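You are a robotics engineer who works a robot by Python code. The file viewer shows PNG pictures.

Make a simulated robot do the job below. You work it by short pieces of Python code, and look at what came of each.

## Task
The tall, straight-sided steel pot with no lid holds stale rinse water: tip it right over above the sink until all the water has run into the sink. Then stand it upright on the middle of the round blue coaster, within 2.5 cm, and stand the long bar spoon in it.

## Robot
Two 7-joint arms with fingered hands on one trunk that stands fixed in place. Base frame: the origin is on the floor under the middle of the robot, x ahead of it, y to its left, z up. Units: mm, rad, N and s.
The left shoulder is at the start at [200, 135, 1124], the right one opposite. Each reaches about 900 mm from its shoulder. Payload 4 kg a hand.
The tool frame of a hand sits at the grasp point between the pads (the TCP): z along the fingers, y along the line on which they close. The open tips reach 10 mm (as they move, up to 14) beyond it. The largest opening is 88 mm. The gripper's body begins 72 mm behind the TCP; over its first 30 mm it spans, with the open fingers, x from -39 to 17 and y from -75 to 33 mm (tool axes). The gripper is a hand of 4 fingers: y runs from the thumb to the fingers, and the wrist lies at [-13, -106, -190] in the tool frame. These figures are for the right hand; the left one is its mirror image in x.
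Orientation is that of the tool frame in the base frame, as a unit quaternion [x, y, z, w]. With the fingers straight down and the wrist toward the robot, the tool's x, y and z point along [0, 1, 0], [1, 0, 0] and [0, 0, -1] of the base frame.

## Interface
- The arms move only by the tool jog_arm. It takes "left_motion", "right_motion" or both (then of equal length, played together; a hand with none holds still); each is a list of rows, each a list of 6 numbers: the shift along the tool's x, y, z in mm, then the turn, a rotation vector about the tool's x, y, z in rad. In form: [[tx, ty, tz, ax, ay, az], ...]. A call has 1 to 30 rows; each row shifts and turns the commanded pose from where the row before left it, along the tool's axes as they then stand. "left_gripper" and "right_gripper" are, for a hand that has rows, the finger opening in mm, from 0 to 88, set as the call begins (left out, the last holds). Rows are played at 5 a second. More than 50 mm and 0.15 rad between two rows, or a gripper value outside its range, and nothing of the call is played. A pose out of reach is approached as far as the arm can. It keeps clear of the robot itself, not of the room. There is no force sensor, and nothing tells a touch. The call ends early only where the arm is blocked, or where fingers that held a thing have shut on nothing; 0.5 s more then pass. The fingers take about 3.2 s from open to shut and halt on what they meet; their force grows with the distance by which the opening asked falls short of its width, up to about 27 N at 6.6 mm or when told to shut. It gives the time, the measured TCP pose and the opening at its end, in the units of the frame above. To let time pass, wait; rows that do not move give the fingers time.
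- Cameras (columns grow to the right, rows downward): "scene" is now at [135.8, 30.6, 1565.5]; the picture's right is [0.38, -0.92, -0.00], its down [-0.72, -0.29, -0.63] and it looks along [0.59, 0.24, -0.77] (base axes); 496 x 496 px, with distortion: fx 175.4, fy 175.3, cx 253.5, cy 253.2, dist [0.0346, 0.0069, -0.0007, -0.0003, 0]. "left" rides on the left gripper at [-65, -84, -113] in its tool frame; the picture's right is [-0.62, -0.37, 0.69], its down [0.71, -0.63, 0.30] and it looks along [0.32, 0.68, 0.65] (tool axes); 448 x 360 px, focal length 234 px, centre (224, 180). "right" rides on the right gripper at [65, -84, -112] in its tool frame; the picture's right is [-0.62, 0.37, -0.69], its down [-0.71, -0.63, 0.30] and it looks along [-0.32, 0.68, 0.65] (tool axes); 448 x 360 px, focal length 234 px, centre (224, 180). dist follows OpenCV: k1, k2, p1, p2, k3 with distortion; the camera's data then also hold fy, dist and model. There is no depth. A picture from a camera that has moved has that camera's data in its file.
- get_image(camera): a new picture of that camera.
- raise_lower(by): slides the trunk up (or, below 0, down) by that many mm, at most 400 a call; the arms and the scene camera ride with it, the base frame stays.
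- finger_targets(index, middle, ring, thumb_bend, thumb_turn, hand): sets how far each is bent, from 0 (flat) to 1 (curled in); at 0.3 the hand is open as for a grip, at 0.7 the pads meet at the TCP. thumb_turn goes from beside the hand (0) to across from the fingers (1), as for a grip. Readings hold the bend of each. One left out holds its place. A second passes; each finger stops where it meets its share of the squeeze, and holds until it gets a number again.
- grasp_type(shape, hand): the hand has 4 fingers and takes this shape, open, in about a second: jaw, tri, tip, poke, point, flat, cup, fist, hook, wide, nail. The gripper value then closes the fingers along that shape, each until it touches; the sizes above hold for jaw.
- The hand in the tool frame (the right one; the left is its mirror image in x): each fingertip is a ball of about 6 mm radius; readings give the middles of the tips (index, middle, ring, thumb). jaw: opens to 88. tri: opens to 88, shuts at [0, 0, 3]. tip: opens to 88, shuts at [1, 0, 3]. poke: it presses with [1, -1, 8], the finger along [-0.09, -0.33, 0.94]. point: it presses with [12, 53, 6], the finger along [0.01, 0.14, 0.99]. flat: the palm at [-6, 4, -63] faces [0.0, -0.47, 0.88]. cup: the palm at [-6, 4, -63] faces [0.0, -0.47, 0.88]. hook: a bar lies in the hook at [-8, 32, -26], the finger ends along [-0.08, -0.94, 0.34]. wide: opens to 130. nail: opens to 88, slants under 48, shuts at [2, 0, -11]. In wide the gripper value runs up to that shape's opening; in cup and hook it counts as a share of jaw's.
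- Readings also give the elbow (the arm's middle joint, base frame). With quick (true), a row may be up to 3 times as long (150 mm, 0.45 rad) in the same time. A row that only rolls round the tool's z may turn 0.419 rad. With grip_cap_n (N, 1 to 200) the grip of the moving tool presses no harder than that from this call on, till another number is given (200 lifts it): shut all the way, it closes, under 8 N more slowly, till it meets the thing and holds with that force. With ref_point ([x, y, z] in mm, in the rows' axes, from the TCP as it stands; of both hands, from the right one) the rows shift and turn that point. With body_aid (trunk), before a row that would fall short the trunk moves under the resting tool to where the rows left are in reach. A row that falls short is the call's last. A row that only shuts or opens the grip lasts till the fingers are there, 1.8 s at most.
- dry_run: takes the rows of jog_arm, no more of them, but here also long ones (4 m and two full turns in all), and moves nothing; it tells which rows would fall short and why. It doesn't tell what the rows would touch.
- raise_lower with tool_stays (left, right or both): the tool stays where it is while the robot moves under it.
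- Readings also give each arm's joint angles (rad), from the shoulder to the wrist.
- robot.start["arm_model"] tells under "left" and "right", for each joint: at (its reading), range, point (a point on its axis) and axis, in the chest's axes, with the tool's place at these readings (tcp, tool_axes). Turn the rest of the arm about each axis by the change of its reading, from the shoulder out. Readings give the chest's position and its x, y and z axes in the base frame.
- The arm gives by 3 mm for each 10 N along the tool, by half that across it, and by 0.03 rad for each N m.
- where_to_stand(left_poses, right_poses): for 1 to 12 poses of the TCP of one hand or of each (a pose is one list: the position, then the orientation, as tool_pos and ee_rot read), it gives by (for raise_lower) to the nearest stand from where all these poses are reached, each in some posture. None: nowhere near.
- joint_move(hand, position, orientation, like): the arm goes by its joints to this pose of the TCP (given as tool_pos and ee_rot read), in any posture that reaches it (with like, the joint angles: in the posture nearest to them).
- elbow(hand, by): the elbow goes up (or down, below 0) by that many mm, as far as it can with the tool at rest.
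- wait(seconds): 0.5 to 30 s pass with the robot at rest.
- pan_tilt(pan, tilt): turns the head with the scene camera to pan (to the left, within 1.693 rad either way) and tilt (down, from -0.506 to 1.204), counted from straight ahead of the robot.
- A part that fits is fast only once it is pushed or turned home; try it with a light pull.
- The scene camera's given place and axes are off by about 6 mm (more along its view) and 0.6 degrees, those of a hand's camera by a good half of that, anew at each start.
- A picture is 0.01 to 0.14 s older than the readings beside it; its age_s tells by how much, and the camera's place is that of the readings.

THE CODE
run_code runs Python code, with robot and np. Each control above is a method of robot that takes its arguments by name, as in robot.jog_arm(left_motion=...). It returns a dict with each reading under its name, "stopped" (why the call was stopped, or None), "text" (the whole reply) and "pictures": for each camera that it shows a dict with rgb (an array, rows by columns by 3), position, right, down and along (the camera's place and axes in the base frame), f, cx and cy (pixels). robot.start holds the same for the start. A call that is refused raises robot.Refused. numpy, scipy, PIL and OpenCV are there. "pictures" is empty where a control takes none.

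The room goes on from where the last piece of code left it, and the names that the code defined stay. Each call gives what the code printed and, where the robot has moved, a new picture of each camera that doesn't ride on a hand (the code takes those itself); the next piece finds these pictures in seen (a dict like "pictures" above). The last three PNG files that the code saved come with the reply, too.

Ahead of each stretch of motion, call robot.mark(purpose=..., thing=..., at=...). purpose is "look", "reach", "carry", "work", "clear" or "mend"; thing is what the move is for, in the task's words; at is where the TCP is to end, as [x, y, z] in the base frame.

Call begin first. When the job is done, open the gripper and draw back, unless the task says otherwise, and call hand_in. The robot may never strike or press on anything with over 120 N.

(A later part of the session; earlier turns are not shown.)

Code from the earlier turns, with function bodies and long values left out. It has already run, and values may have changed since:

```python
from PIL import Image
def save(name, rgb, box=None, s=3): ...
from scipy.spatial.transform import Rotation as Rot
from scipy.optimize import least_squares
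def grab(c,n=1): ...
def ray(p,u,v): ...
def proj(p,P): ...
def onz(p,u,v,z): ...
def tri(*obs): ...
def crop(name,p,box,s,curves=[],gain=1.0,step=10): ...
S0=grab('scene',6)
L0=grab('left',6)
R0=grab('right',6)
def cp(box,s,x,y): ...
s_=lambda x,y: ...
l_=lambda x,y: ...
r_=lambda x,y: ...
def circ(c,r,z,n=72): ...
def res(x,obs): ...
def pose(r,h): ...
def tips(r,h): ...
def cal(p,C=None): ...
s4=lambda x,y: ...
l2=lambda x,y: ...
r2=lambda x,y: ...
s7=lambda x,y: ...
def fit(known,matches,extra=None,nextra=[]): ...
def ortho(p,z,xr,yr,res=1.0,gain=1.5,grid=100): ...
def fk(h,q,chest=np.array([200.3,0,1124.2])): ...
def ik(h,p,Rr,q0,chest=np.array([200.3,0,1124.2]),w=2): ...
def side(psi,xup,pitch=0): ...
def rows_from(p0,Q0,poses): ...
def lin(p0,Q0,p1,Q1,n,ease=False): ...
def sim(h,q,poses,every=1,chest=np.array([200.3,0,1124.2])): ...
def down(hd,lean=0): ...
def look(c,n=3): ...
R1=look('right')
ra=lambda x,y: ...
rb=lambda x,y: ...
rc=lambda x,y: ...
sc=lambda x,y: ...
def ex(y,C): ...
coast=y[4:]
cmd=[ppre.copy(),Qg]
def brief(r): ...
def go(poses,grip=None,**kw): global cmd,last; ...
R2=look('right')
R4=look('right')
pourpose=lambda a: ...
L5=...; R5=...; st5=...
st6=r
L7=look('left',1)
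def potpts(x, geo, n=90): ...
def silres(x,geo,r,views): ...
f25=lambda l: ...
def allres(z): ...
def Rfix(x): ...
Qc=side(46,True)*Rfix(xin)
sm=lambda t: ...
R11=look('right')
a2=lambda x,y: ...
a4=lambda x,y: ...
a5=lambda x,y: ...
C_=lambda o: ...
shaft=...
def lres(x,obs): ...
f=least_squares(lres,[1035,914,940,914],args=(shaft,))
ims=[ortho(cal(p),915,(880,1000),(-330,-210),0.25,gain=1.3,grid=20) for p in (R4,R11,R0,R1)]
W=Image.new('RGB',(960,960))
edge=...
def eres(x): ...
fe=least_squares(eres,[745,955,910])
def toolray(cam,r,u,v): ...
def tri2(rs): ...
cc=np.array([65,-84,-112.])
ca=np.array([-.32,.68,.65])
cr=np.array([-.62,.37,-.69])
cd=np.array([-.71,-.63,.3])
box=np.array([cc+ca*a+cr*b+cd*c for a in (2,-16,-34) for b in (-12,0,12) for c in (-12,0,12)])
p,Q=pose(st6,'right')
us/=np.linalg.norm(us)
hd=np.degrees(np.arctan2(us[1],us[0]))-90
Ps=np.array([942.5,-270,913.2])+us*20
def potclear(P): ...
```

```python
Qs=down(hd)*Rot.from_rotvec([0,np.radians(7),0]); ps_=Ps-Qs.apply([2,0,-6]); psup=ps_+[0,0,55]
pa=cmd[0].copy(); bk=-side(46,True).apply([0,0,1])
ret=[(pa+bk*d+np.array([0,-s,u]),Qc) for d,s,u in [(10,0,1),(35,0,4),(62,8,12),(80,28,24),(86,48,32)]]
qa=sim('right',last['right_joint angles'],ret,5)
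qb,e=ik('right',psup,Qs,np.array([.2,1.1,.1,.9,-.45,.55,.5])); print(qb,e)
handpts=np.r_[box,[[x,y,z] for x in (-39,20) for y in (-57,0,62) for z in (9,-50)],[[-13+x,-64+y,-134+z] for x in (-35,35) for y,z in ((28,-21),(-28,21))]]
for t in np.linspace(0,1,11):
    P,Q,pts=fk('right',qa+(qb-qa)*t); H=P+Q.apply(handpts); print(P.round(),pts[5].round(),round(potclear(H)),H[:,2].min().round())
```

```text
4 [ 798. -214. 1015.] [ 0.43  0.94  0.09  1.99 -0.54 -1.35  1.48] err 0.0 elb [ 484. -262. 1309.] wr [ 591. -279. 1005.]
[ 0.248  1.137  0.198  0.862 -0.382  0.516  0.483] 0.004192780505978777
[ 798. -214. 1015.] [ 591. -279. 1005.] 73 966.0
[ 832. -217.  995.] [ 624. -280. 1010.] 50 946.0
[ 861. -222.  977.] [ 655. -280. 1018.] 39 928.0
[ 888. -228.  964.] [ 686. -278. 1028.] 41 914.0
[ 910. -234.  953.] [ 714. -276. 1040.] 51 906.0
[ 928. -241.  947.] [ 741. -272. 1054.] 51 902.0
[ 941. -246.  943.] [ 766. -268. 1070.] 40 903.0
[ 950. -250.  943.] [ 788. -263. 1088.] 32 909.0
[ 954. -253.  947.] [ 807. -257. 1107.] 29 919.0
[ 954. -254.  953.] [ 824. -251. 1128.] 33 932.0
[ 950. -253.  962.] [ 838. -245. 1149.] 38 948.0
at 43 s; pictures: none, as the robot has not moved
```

```python
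psup=ps_+[0,0,80]
ret=[(pa+bk*d+np.array([0,-s,u]),Qc) for d,s,u in [(10,0,1),(35,0,6),(60,5,22),(75,22,50),(78,45,78),(76,58,92)]]
qa=sim('right',last['right_joint angles'],ret,6)
qb,e=ik('right',psup,Qs,np.array([.2,1.1,.1,.9,-.45,.55,.5])); print(qb,e)
for t in np.linspace(0,1,6):
    P,Q,pts=fk('right',qa+(qb-qa)*t); H=P+Q.apply(handpts); print(P.round(),pts[5].round(),round(potclear(H)),H[:,2].min().round())
robot.mark(purpose='clear',thing='tall steel pot',at=ret[-1][0].tolist())
r=go([(pa,Qc)],grip=125)
if r['right_gripper_width']>105:
    r=go(ret)
L12=look('left');R12=look('right');S12=look('scene');st12=r
cur=[circ(coast,41.7,1053.5),circ(coast,40.7,916)]
crop('a.png',cal(R12),(0,0,448,360),2.5,cur,gain=1.4,step=20)
crop('b.png',cal(L12),(380,0,448,50),12,[],gain=1.3)
crop('c.png',cal(S12),(300,195,390,265),11,cur,gain=1.6)
```

```text
5 [ 805. -217. 1075.] [ 0.44  0.79  0.11  2.01 -0.55 -1.24  1.54] err 0.0 elb [ 456. -252. 1353.] wr [ 598. -281. 1065.]
[ 0.251  1.105  0.208  0.849 -0.372  0.561  0.468] 0.005649322313381061
[ 805. -217. 1075.] [ 598. -281. 1065.] 73 1026.0
[ 868. -228. 1036.] [ 661. -282. 1076.] 42 986.0
[ 916. -241. 1008.] [ 719. -277. 1093.] 58 960.0
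[ 945. -251.  991.] [ 768. -268. 1116.] 58 950.0
[ 956. -256.  984.] [ 808. -257. 1144.] 53 955.0
[ 950. -253.  987.] [ 838. -245. 1174.] 55 973.0
t 44.2 stopped None [857.6, -104.4, 983.3] [0.66, 0.321, 0.64, -0.229] w 126.3 [0.16, 0.17, 0.14, 0.0, 1.0] [[5.1, 68.0, -10.9], [-9.3, 69.2, -9.1], [-24.3, 69.1, -11.6], [-0.1, -69.5, -11.2]] q [0.232, 1.056, 0.201, 1.834, -0.297, -1.278, 1.344] elb [524.7, -205.6, 1272.5] chest [202.5, -1.1, 1124.0]
t 45.9 stopped None [805.7, -216.6, 1076.7] [0.661, 0.321, 0.639, -0.229] w 126.3 [0.15, 0.17, 0.14, 0.0, 1.0] [[5.1, 68.0, -10.9], [-9.3, 69.2, -9.1], [-24.1, 69.1, -12.6], [0.9, -69.0, -11.1]] q [0.44, 0.778, 0.108, 2.019, -0.55, -1.237, 1.548] elb [453.3, -249.6, 1354.5] chest [202.4, -1.2, 1123.6]
at 46 s; pictures: scene, a.png, b.png, c.png
```

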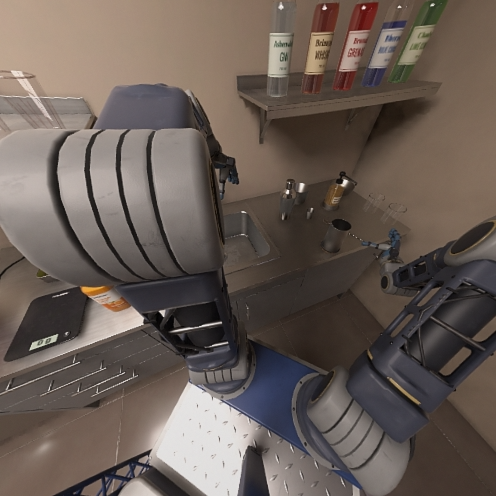

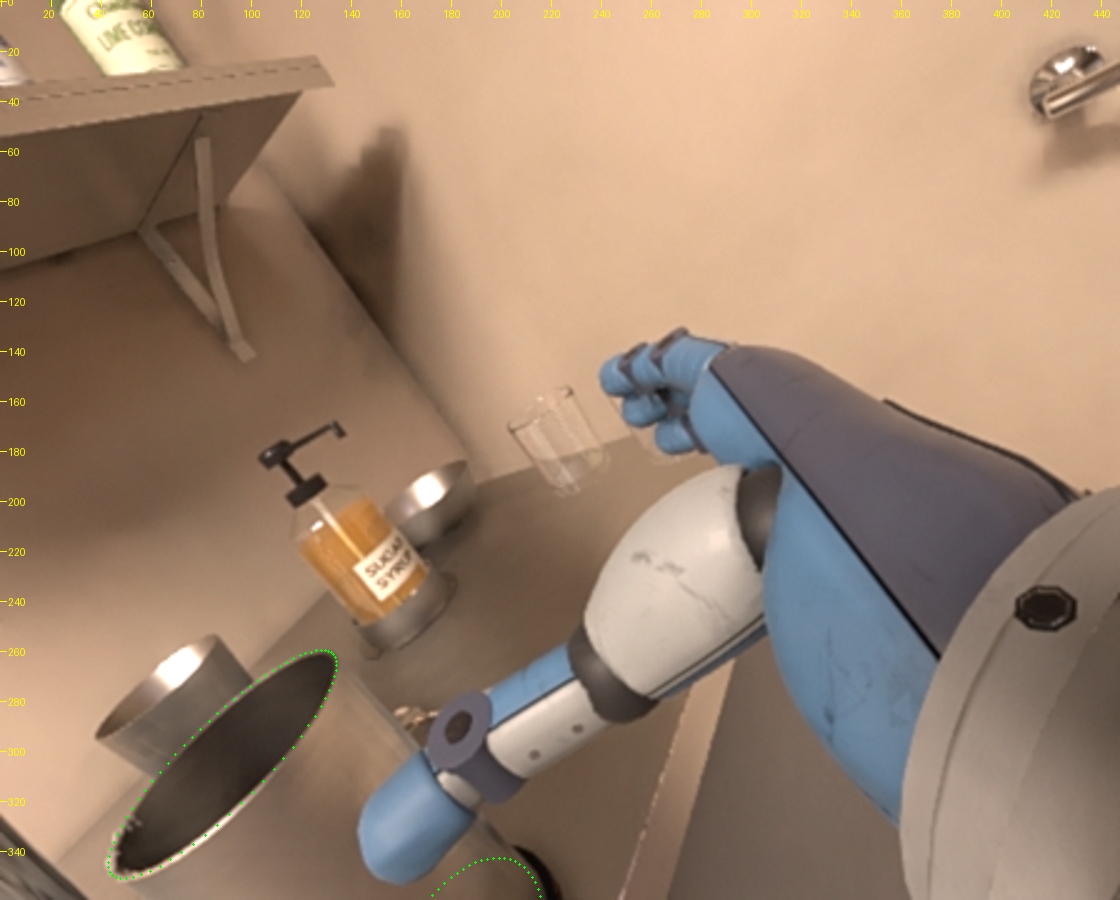

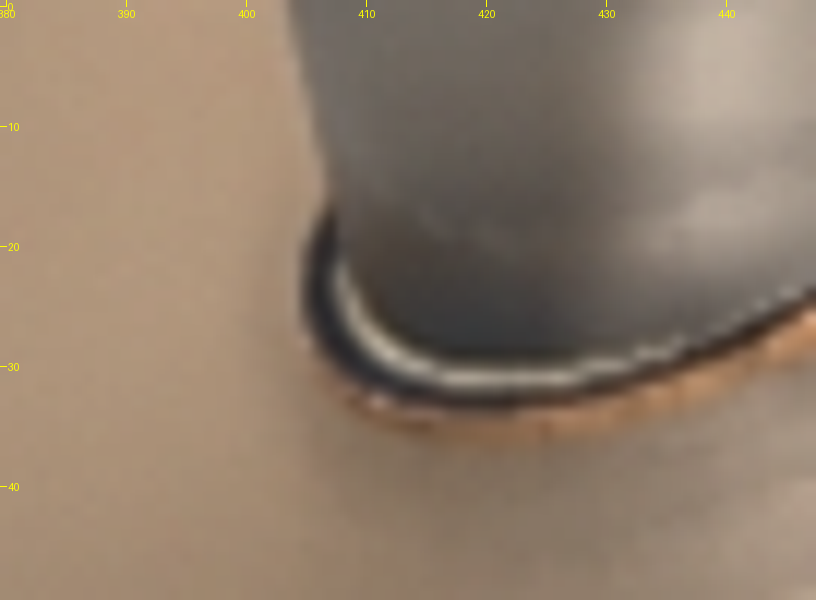

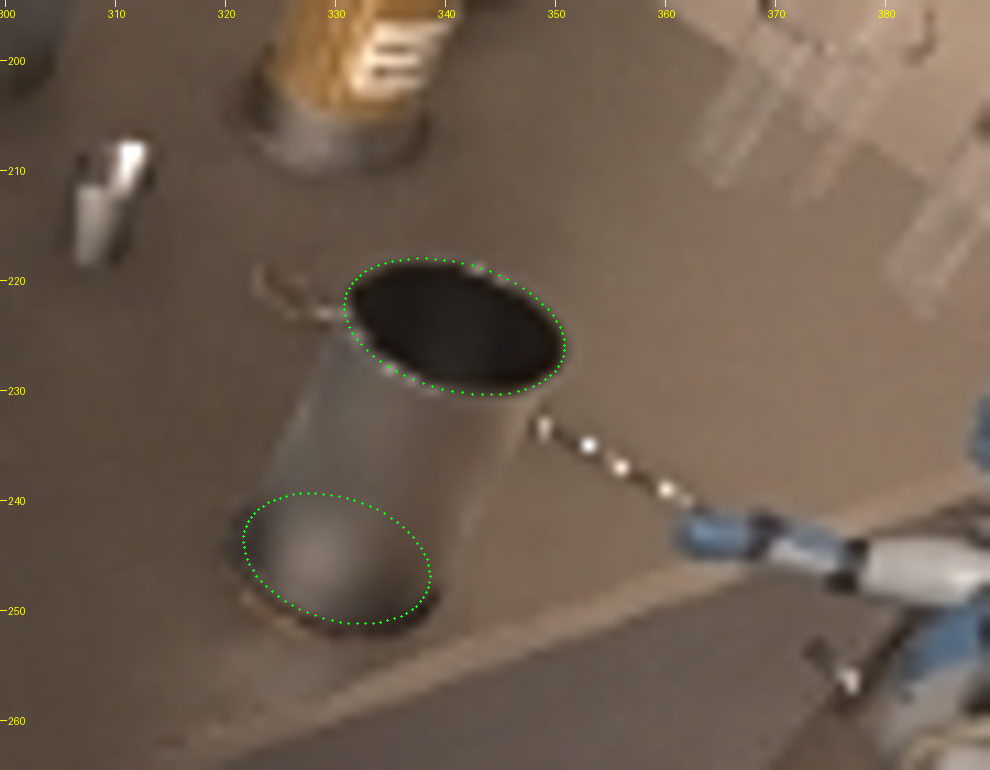

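```python
robot.mark(purpose='reach',thing='long bar spoon',at=ps_.tolist())
r=robot.grasp_type(shape='nail',hand='right'); brief(r)
r=robot.joint_move(hand='right',position=psup.tolist(),orientation=Qs.as_quat().tolist(),like=qb.tolist()); brief(r)
cmd=[psup.copy(),Qs]
r=go([(psup+np.array([0,0,-54])*sm(t),Qs) for t in np.arange(1,11)/10],grip=18)
R13=look('right');S13=look('scene');st13=r
line=np.array([942.5,-270,913.2])+np.outer(np.arange(-20,260,5),us+[0,0,.013])
cur=[line,tips(r,'right')]
print(tips(r,'right'))
crop('a.png',cal(R13),(0,0,448,360),2.5,cur,gain=1.4,step=20)
crop('b.png',cal(R13),(130,170,280,300),7,cur,gain=1.4)
crop('c.png',cal(S13),(320,180,420,270),10,[tips(r,'right')],gain=1.6)
```

```text
t 46.8 stopped None [805.6, -216.1, 1076.4] [0.66, 0.321, 0.639, -0.229] w 77.3 [0.31, 0.9, 0.91, 0.33, 0.97] [[-0.3, 49.9, 0.8], [-6.7, -2.3, -34.8], [-21.2, -5.3, -40.7], [1.2, -51.0, 1.3]] q [0.44, 0.778, 0.108, 2.021, -0.548, -1.239, 1.548] elb [456.8, -251.2, 1357.5] chest [202.4, -1.2, 1123.6]
t 50.0 stopped None [950.3, -252.0, 989.0] [0.831, 0.553, 0.051, -0.035] w 82.2 [0.3, 0.93, 0.95, 0.35, 0.98] [[-0.2, 49.4, 2.0], [-6.9, -3.0, -39.3], [-21.1, -6.2, -47.1], [0.5, -50.1, 0.2]] q [0.25, 1.089, 0.197, 0.871, -0.353, 0.55, 0.459] elb [529.0, -209.5, 1260.5] chest [202.6, -1.1, 1123.2]
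t 52.3 stopped None [948.7, -252.7, 932.7] [0.831, 0.553, 0.051, -0.036] w 17.9 [0.72, 0.93, 0.95, 0.5, 1.0] [[1.3, 14.8, -11.4], [-7.4, -3.2, -40.7], [-20.5, -6.1, -46.0], [2.5, -15.2, -11.2]] q [0.237, 1.159, 0.162, 0.897, -0.358, 0.452, 0.485] elb [536.1, -210.3, 1235.0] chest [200.1, 0.7, 1122.9]
[[ 962.339 -258.547  944.122]
 [ 941.082 -262.967  972.172]
 [ 933.147 -274.452  975.809]
 [ 935.133 -245.847  944.176]]
at 52 s; pictures: scene, a.png, b.png, c.png
```

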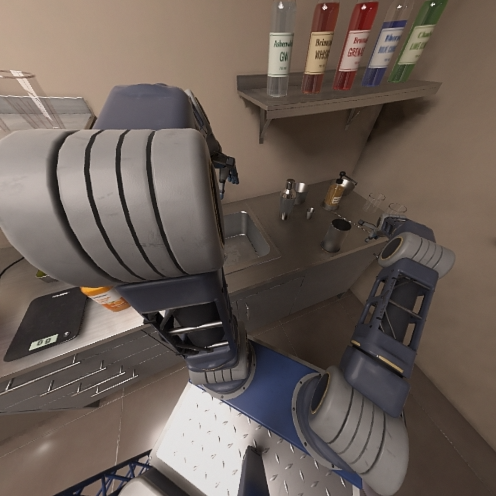

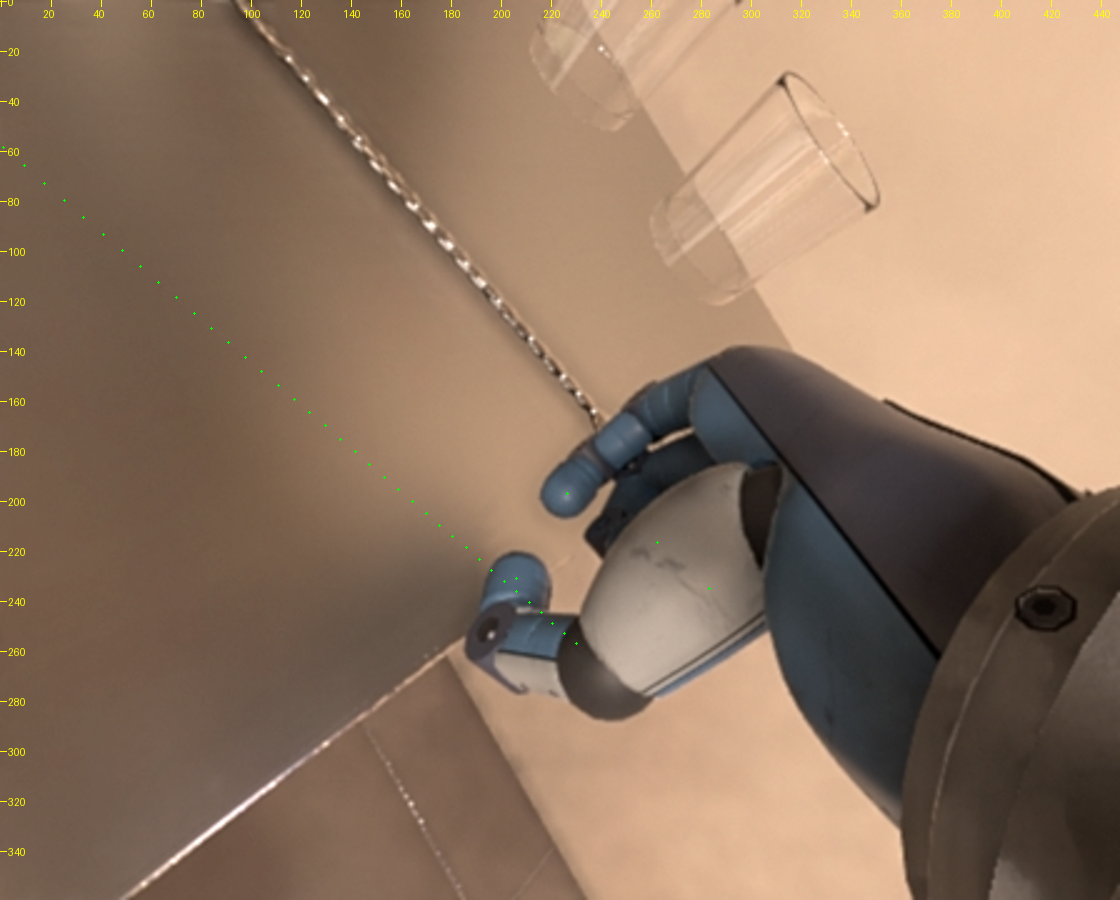

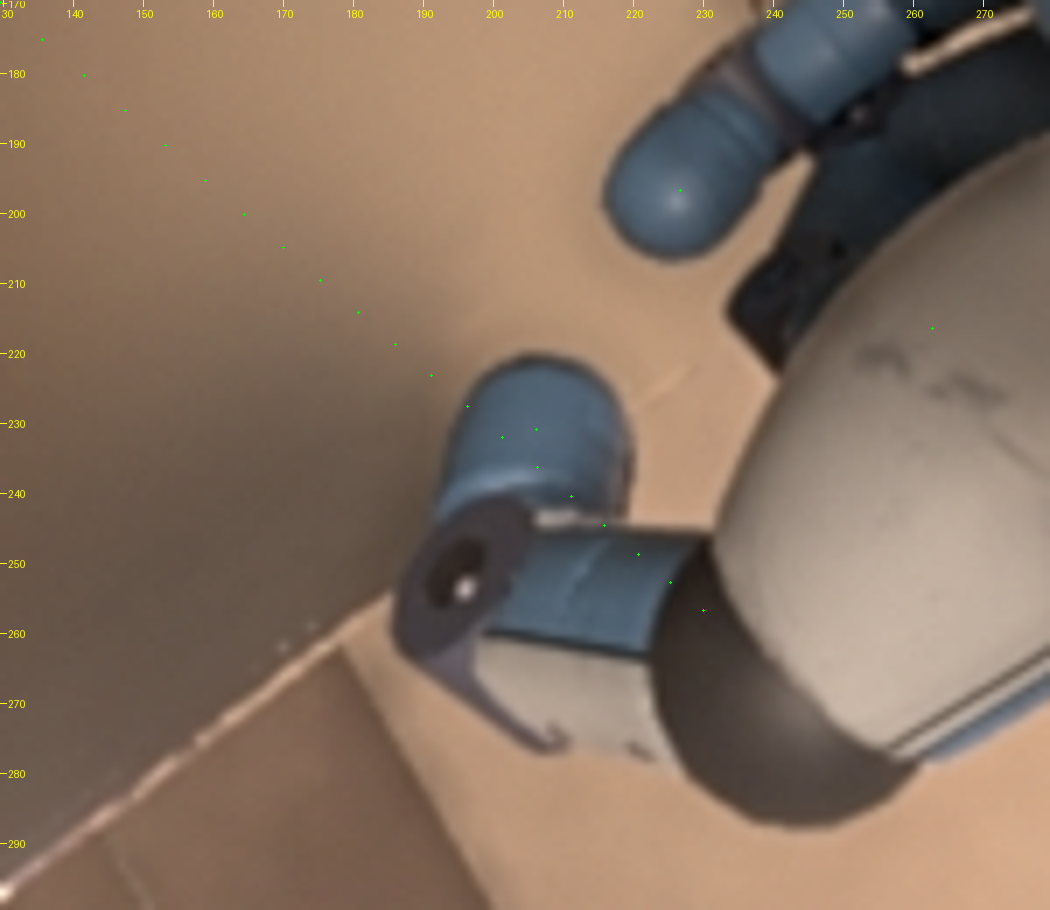

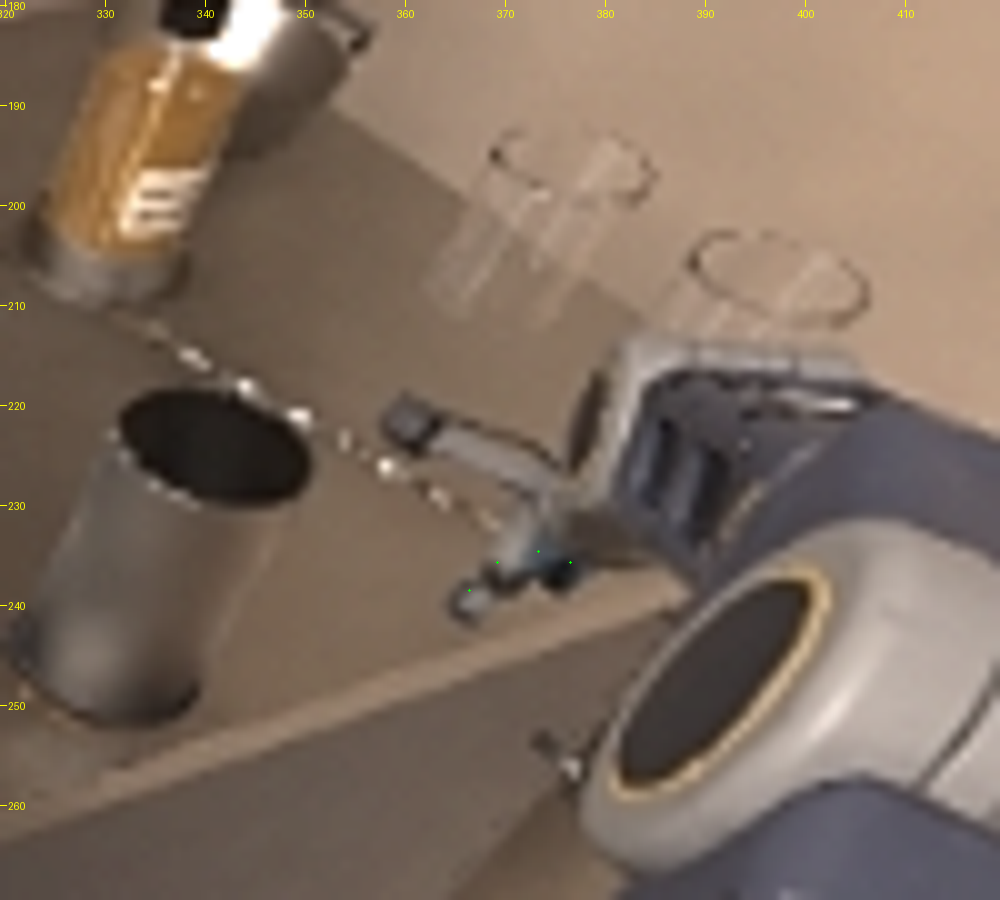

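```python
R14=look('right');S14=look('scene',6);L14=look('left')
ims=[ortho(cal(p),914,(880,1280),(-420,80),0.8,gain=1.5,grid=50) for p in (R14,S14,L14,S0)]
W=Image.new('RGB',(1250,1000))
for i,m in enumerate(ims): W.paste(m,((i%2)*625,(i//2)*500))
W.save('a.png')
crop('b.png',cal(L14),(270,0,380,70),9,gain=1.3)
crop('c.png',cal(S14),(300,180,400,260),11,gain=1.6)
print(np.abs(R14['rgb'].astype(int)-R13['rgb']).max())
```

```text
15
at 52 s; pictures: a.png, b.png, c.png
```

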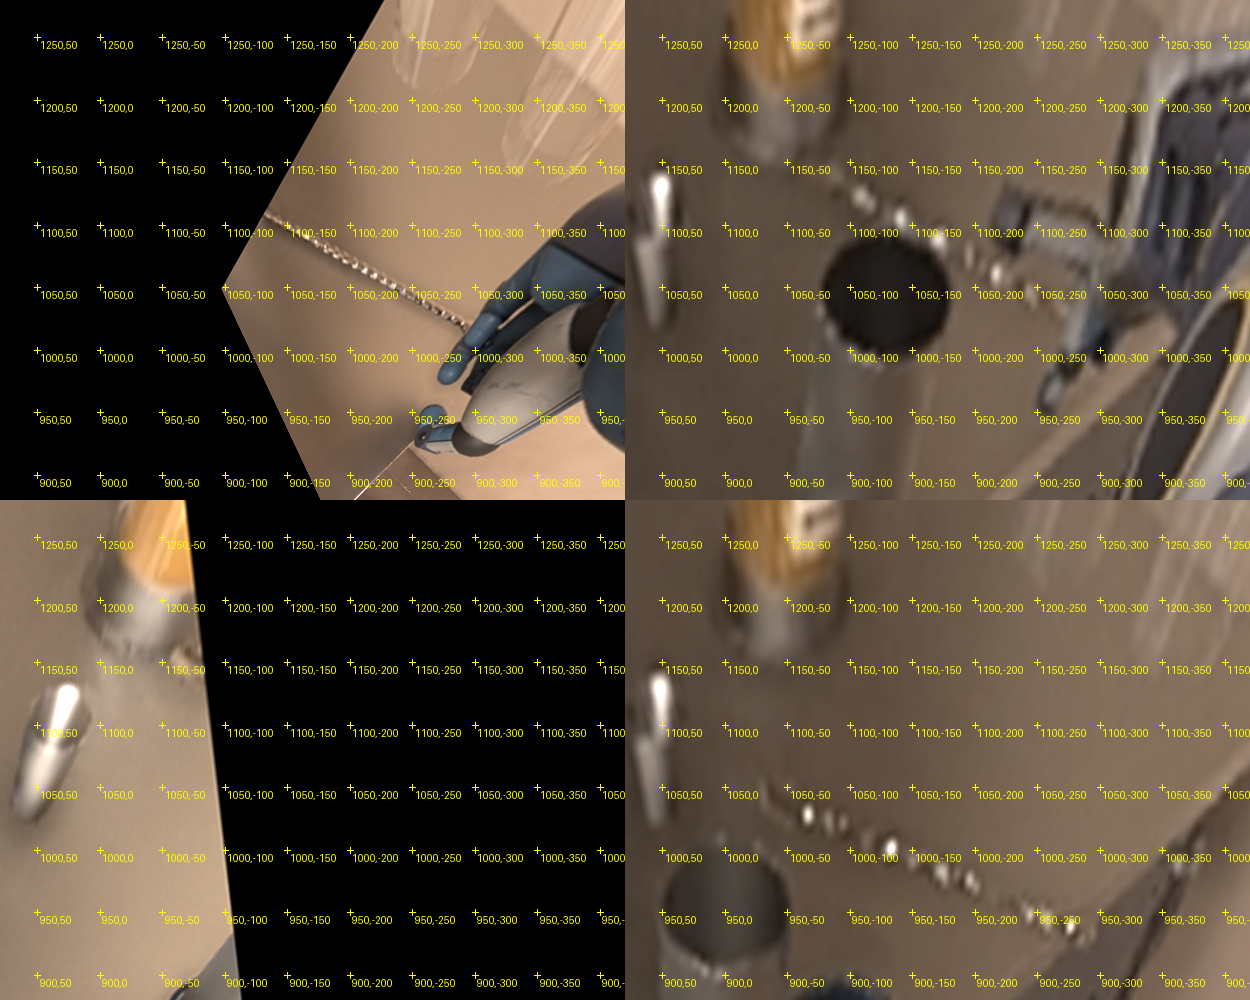

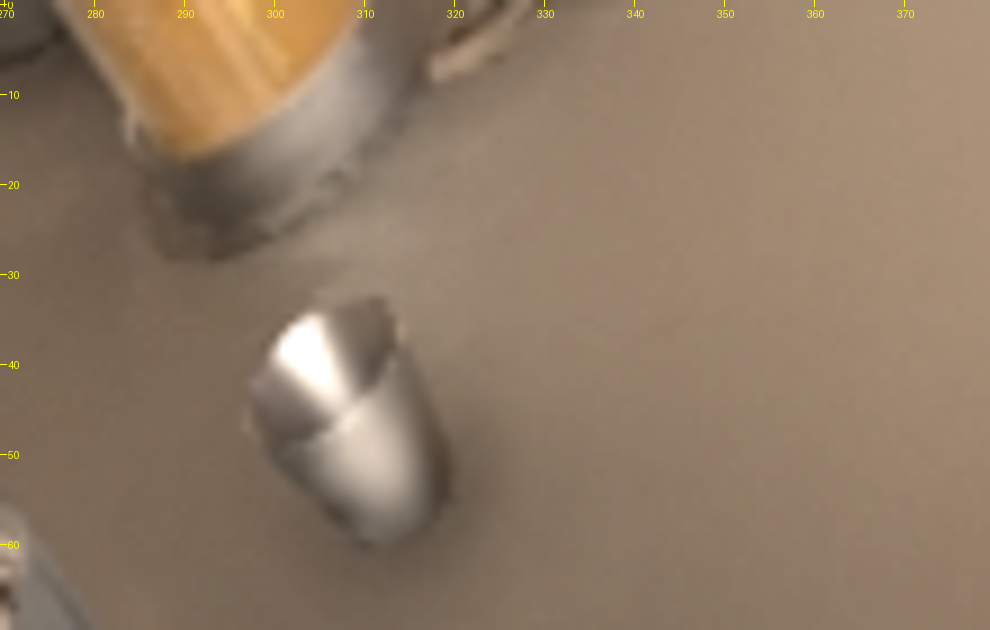

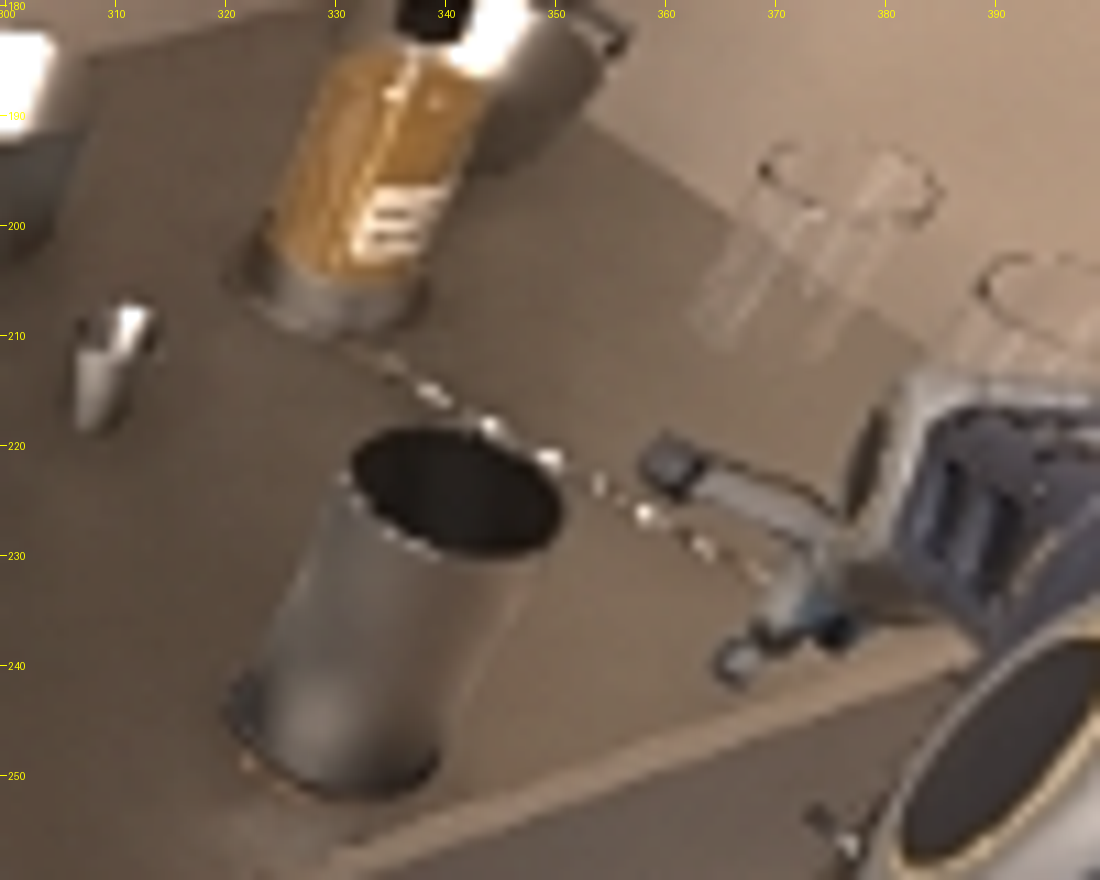

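```python
Rr=cal(R14)
pts=np.array([onz(Rr,*cp((0,0),2.5,x,y),z) for x,y,z in [(246,5,915.5),(322,98,915),(413,205,914.5),(497,302,914),(563,380,913.5),(598,420,913.3)]]); print(pts)
c0=pts.mean(0); u2=np.linalg.svd(pts-c0)[2][0]; u2*=np.sign(u2[1]); print(u2,np.degrees(np.arctan2(u2[1],u2[0])))
b_old=onz(cal(L0),*l_(343,137)[1:],915); b_new=onz(cal(L14),*cp((270,0),9,432,76),915); print(b_old,b_new)
Lsp=np.linalg.norm(b_old[:2]-[935,-290]); print(Lsp)
sb=(b_new-c0)@u2; bowl=c0+u2*sb; end=bowl-u2*Lsp; print(bowl,end)
print('scene bowl',onz(cal(S14),*cp((300,180),11,335,340),915),onz(cal(S0),*s_(480,447)[1:],915))
hd2=np.degrees(np.arctan2(u2[1],u2[0]))-90
for lean in (0,8,15,20):
    Q=down(hd2,-lean*-1 if False else 0)*Rot.from_rotvec([-np.radians(lean),0,0])*Rot.from_rotvec([0,np.radians(10),0]); P=end+u2*32-Q.apply([2,0,-8])
    print(lean,Q.apply([0,0,1]),robot.dry_run(right_motion=rows_from(cmd[0],cmd[1],lin(cmd[0],cmd[1],P,Q,5)))['text'].split('\n')[0][:130])
```

```text
[[1107.836 -133.757  915.5  ]
 [1089.339 -164.739  915.   ]
 [1067.672 -203.671  914.5  ]
 [1047.005 -242.174  914.   ]
 [1028.888 -274.662  913.5  ]
 [1019.397 -292.583  913.3  ]]
[0.485 0.875 0.012] 60.99440629622539
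[1051.754  -30.482  915.   ] [1154.63   -56.488  915.   ]
284.57167112538247
[1151.005  -54.499  916.56 ] [1013.027 -303.36   913.133]
scene bowl [1149.112  -55.527  915.   ] [1048.645  -28.795  915.   ]
0 [ 0.084  0.152 -0.985] right hand would fall short: row 3, 4, 5 (row 3: the arm is stretched; short by 10.0 mm and 0.017 rad; no clear posture reaches th
8 [ 0.204  0.085 -0.975] right hand would fall short: row 4, 5 (row 4: the arm is stretched; short by 10.0 mm and 0.017 rad; no clear posture reaches the l
15 [ 0.307  0.028 -0.951] right hand would fall short: row 5 (row 5: the arm is stretched; short by 7.0 mm and 0.017 rad; the last pose is in reach with the
20 [ 0.379 -0.011 -0.925] every row is in reach
at 52 s; pictures: scene
```

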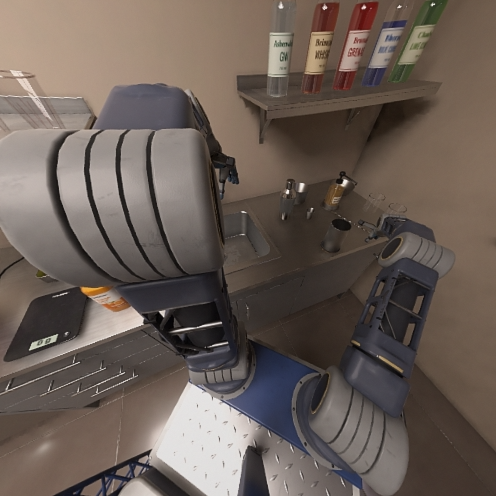

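```python
n2=np.array([u2[1],-u2[0],0])
Qh=down(-21)*Rot.from_rotvec([-np.radians(10),0,0])*Rot.from_rotvec([0,np.radians(7),0])
Ph=end+u2*30+n2*15; Ph[2]=916.0
it=np.array([5,47,3.])
print(robot.dry_run(right_motion=rows_from(cmd[0],cmd[1],lin(cmd[0],cmd[1],Ph+[0,0,15]-Qh.apply(it),Qh,3)+[(Ph-Qh.apply(it),Qh)]))['text'])
print(ik('right',Ph-Qh.apply(it),Qh,np.array(last['right_joint angles'])))
robot.mark(purpose='mend',thing='long bar spoon: draw it back within reach with a fingertip',at=(Ph-Qh.apply(it)).tolist())
r=robot.finger_targets(index=0.32,hand='right'); brief(r)
it=np.array(r['right_fingertips'][0])
pa,Qa=cmd; pb=Ph+[0,0,11]-Qh.apply(it)
ps=lin(pa,Qa,pb,Qh,5,True); ps=[(np.r_[p[:2],pa[2]+(pb[2]-pa[2])*w],Q) for (p,Q),w in zip(ps,(0,.1,.3,.7,1))]
d=robot.dry_run(right_motion=rows_from(cmd[0],cmd[1],ps)); print(d['text'])
if 'every row is in reach' in d['text']: r=go(ps)
R15=look('right');S15=look('scene');st15=r
line=end+np.outer(np.arange(0,285,10),u2)
print(tips(r,'right'),Ph)
crop('a.png',cal(R15),(0,0,448,360),2.5,[line,tips(r,'right')],gain=1.4,step=20)
crop('b.png',cal(R15),(160,130,290,260),8,[line,tips(r,'right'),[Ph]],gain=1.4)
```

```text
every row is in reach
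right fingertips at the last pose, as now bent (base frame): [[1007.0, -277.0, 924.0], [982.0, -280.0, 948.0], [973.0, -293.0, 951.0], [980.0, -266.0, 918.0]]
(array([ 0.228,  1.346,  0.149,  0.643, -0.388,  0.343,  0.449]), np.float64(0.017499627041250077))
t 53.6 stopped None [948.8, -252.7, 933.2] [0.831, 0.553, 0.052, -0.035] w 24.3 [0.58, 0.93, 0.95, 0.5, 1.0] [[4.8, 21.9, 1.0], [-7.4, -3.2, -40.7], [-20.5, -6.1, -46.0], [1.7, -15.9, -10.8]] q [0.237, 1.159, 0.162, 0.897, -0.358, 0.45, 0.485] elb [535.2, -211.1, 1235.5] chest [200.1, 0.7, 1122.9]
right hand would fall short: row 5 (row 5: the arm is stretched; short by 10.0 mm and 0.017 rad; no clear posture reaches the last pose from here; with body_aid the robot looks for a place from which the rows are in reach)
right fingertips at the last pose, as now bent (base frame): [[1041.0, -284.0, 927.0], [1005.0, -289.0, 961.0], [997.0, -301.0, 965.0], [1002.0, -274.0, 932.0]]
[[ 970.889 -256.647  932.794]
 [ 941.071 -262.944  972.657]
 [ 933.124 -274.426  976.278]
 [ 934.269 -246.254  944.138]] [1040.691 -284.398  916.   ]
at 54 s; pictures: scene, a.png, b.png
```

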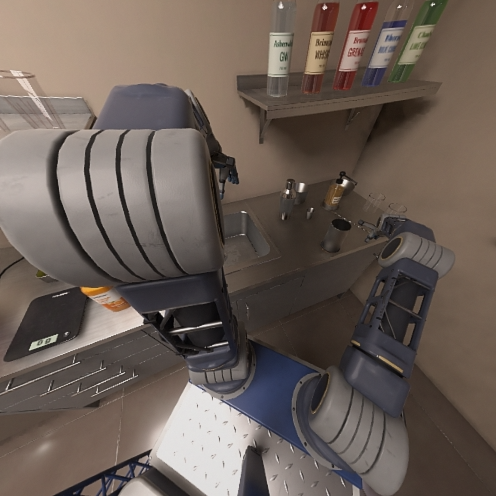

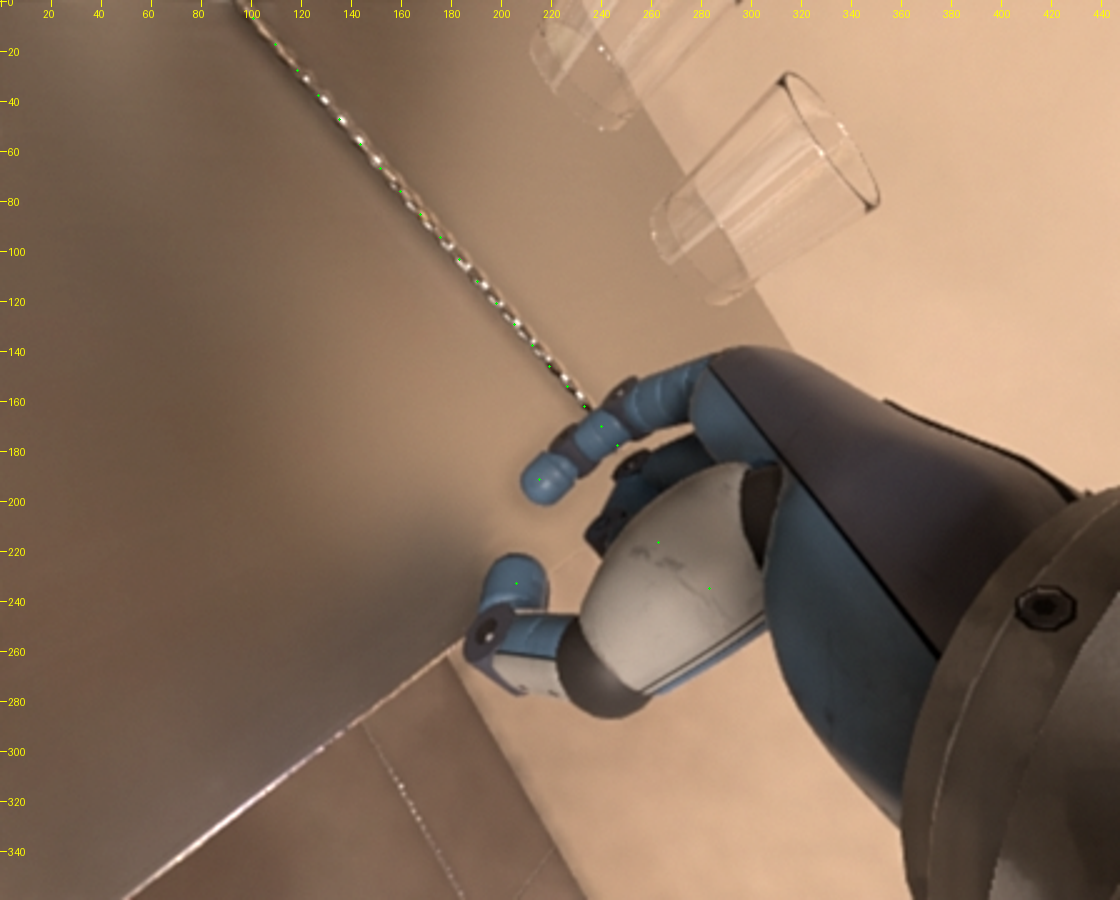

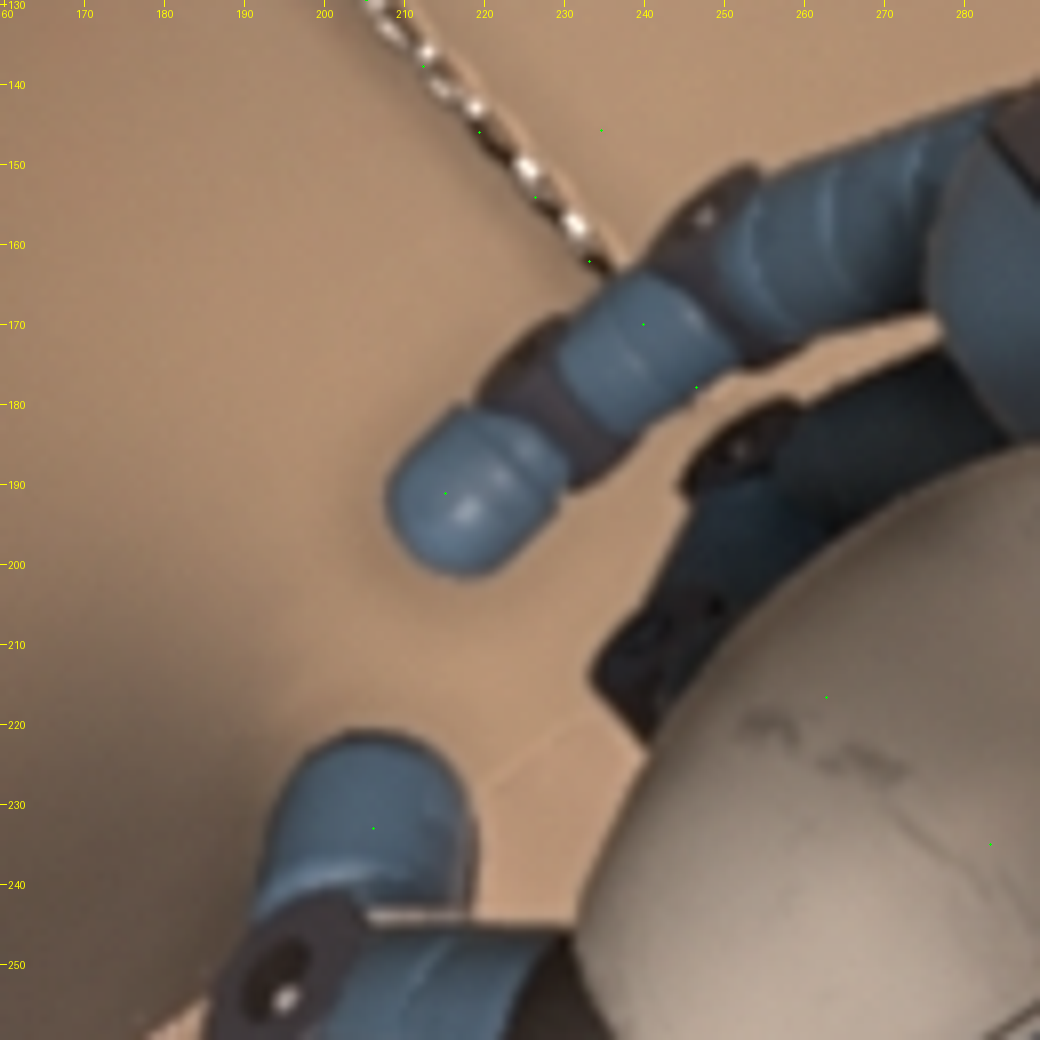

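```python
R16=look('right')
crop('b.png',cal(R16),(160,130,290,260),8,[line,tips(st15,'right'),[Ph]],gain=1.4)
d=robot.dry_run(right_motion=[[0,0,0,0,0,0]]); print(d['text'])
p,Q=pose(st15,'right'); print(Q.inv().apply(np.array(d['right fingertips at the last pose, as now bent (base frame)'])-p))
```

```text
every row is in reach
right fingertips at the last pose, as now bent (base frame): [[972.0, -256.0, 933.0], [942.0, -262.0, 972.0], [934.0, -275.0, 976.0], [935.0, -246.0, 944.0]]
[[  5.844  22.675   0.923]
 [ -6.263  -2.707 -39.895]
 [-20.725  -5.07  -45.749]
 [  2.195 -15.324 -10.599]]
at 54 s; pictures: scene, b.png
```

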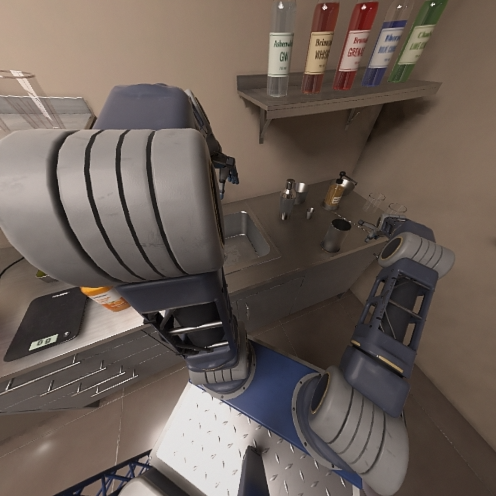

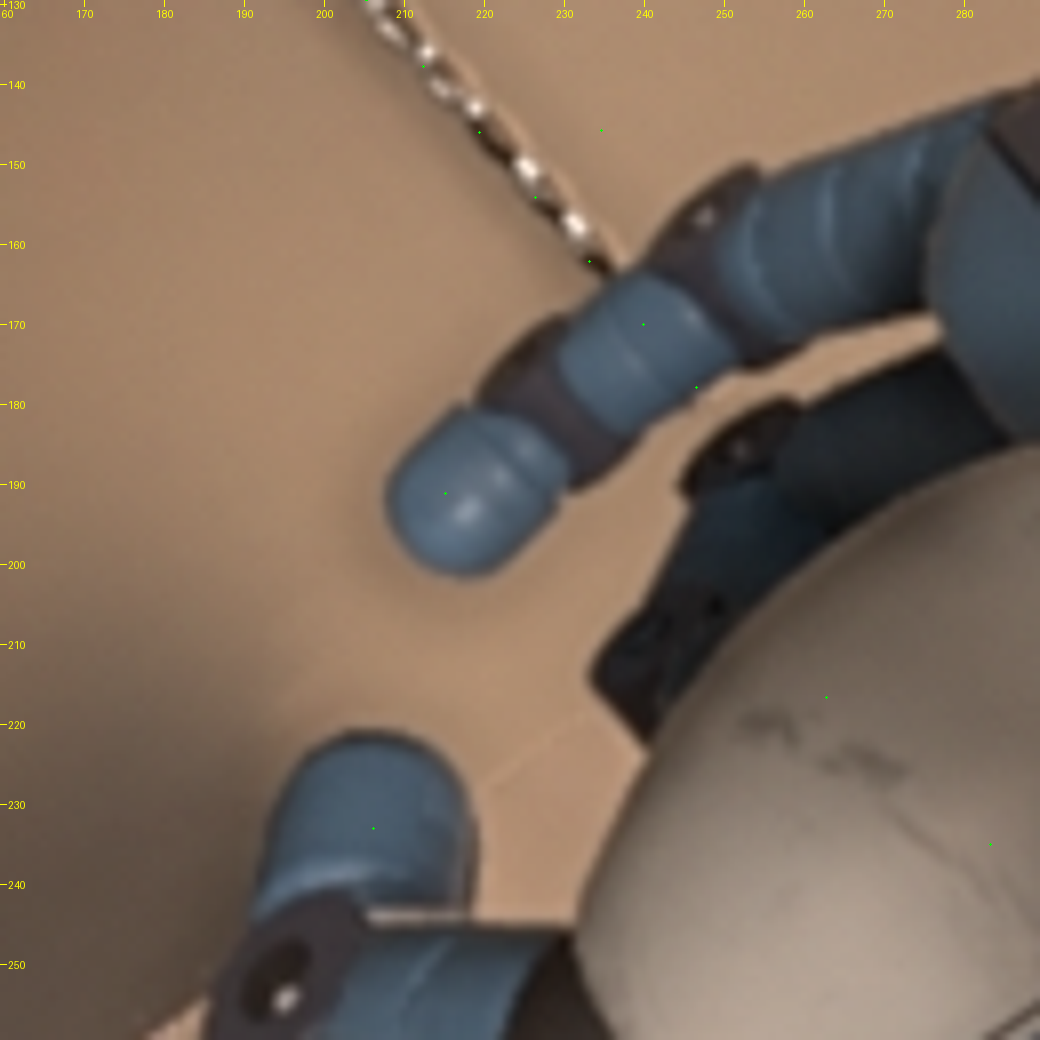

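```python
it=np.array([5,47,3.])
pa,Qa=cmd; pb=Ph+[0,0,19]-Qh.apply(it)
ps=lin(pa,Qa,pb,Qh,6,True)
r=go(ps)
R15=look('right');st15=r
print(tips(r,'right'),Ph)
crop('a.png',cal(R15),(0,0,448,360),2.5,[line,tips(r,'right')],gain=1.4,step=20)
crop('b.png',cal(R15),(160,130,290,260),8,[line,tips(r,'right'),[Ph]],gain=1.4)
```

```text
t 55.2 stopped None [995.0, -271.6, 928.8] [0.816, 0.568, 0.099, 0.035] w 46.2 [0.34, 0.93, 0.95, 0.5, 1.0] [[5.0, 42.3, 4.2], [-7.4, -3.2, -40.7], [-20.5, -6.1, -46.0], [1.7, -15.9, -10.8]] q [0.234, 1.29, 0.152, 0.689, -0.38, 0.353, 0.447] elb [547.8, -210.4, 1189.1] chest [200.1, 0.7, 1123.0]
[[1036.457 -281.584  932.479]
 [ 981.379 -279.642  967.157]
 [ 973.255 -291.155  970.252]
 [ 978.758 -265.013  936.871]] [1040.691 -284.398  916.   ]
at 55 s; pictures: scene, a.png, b.png
```

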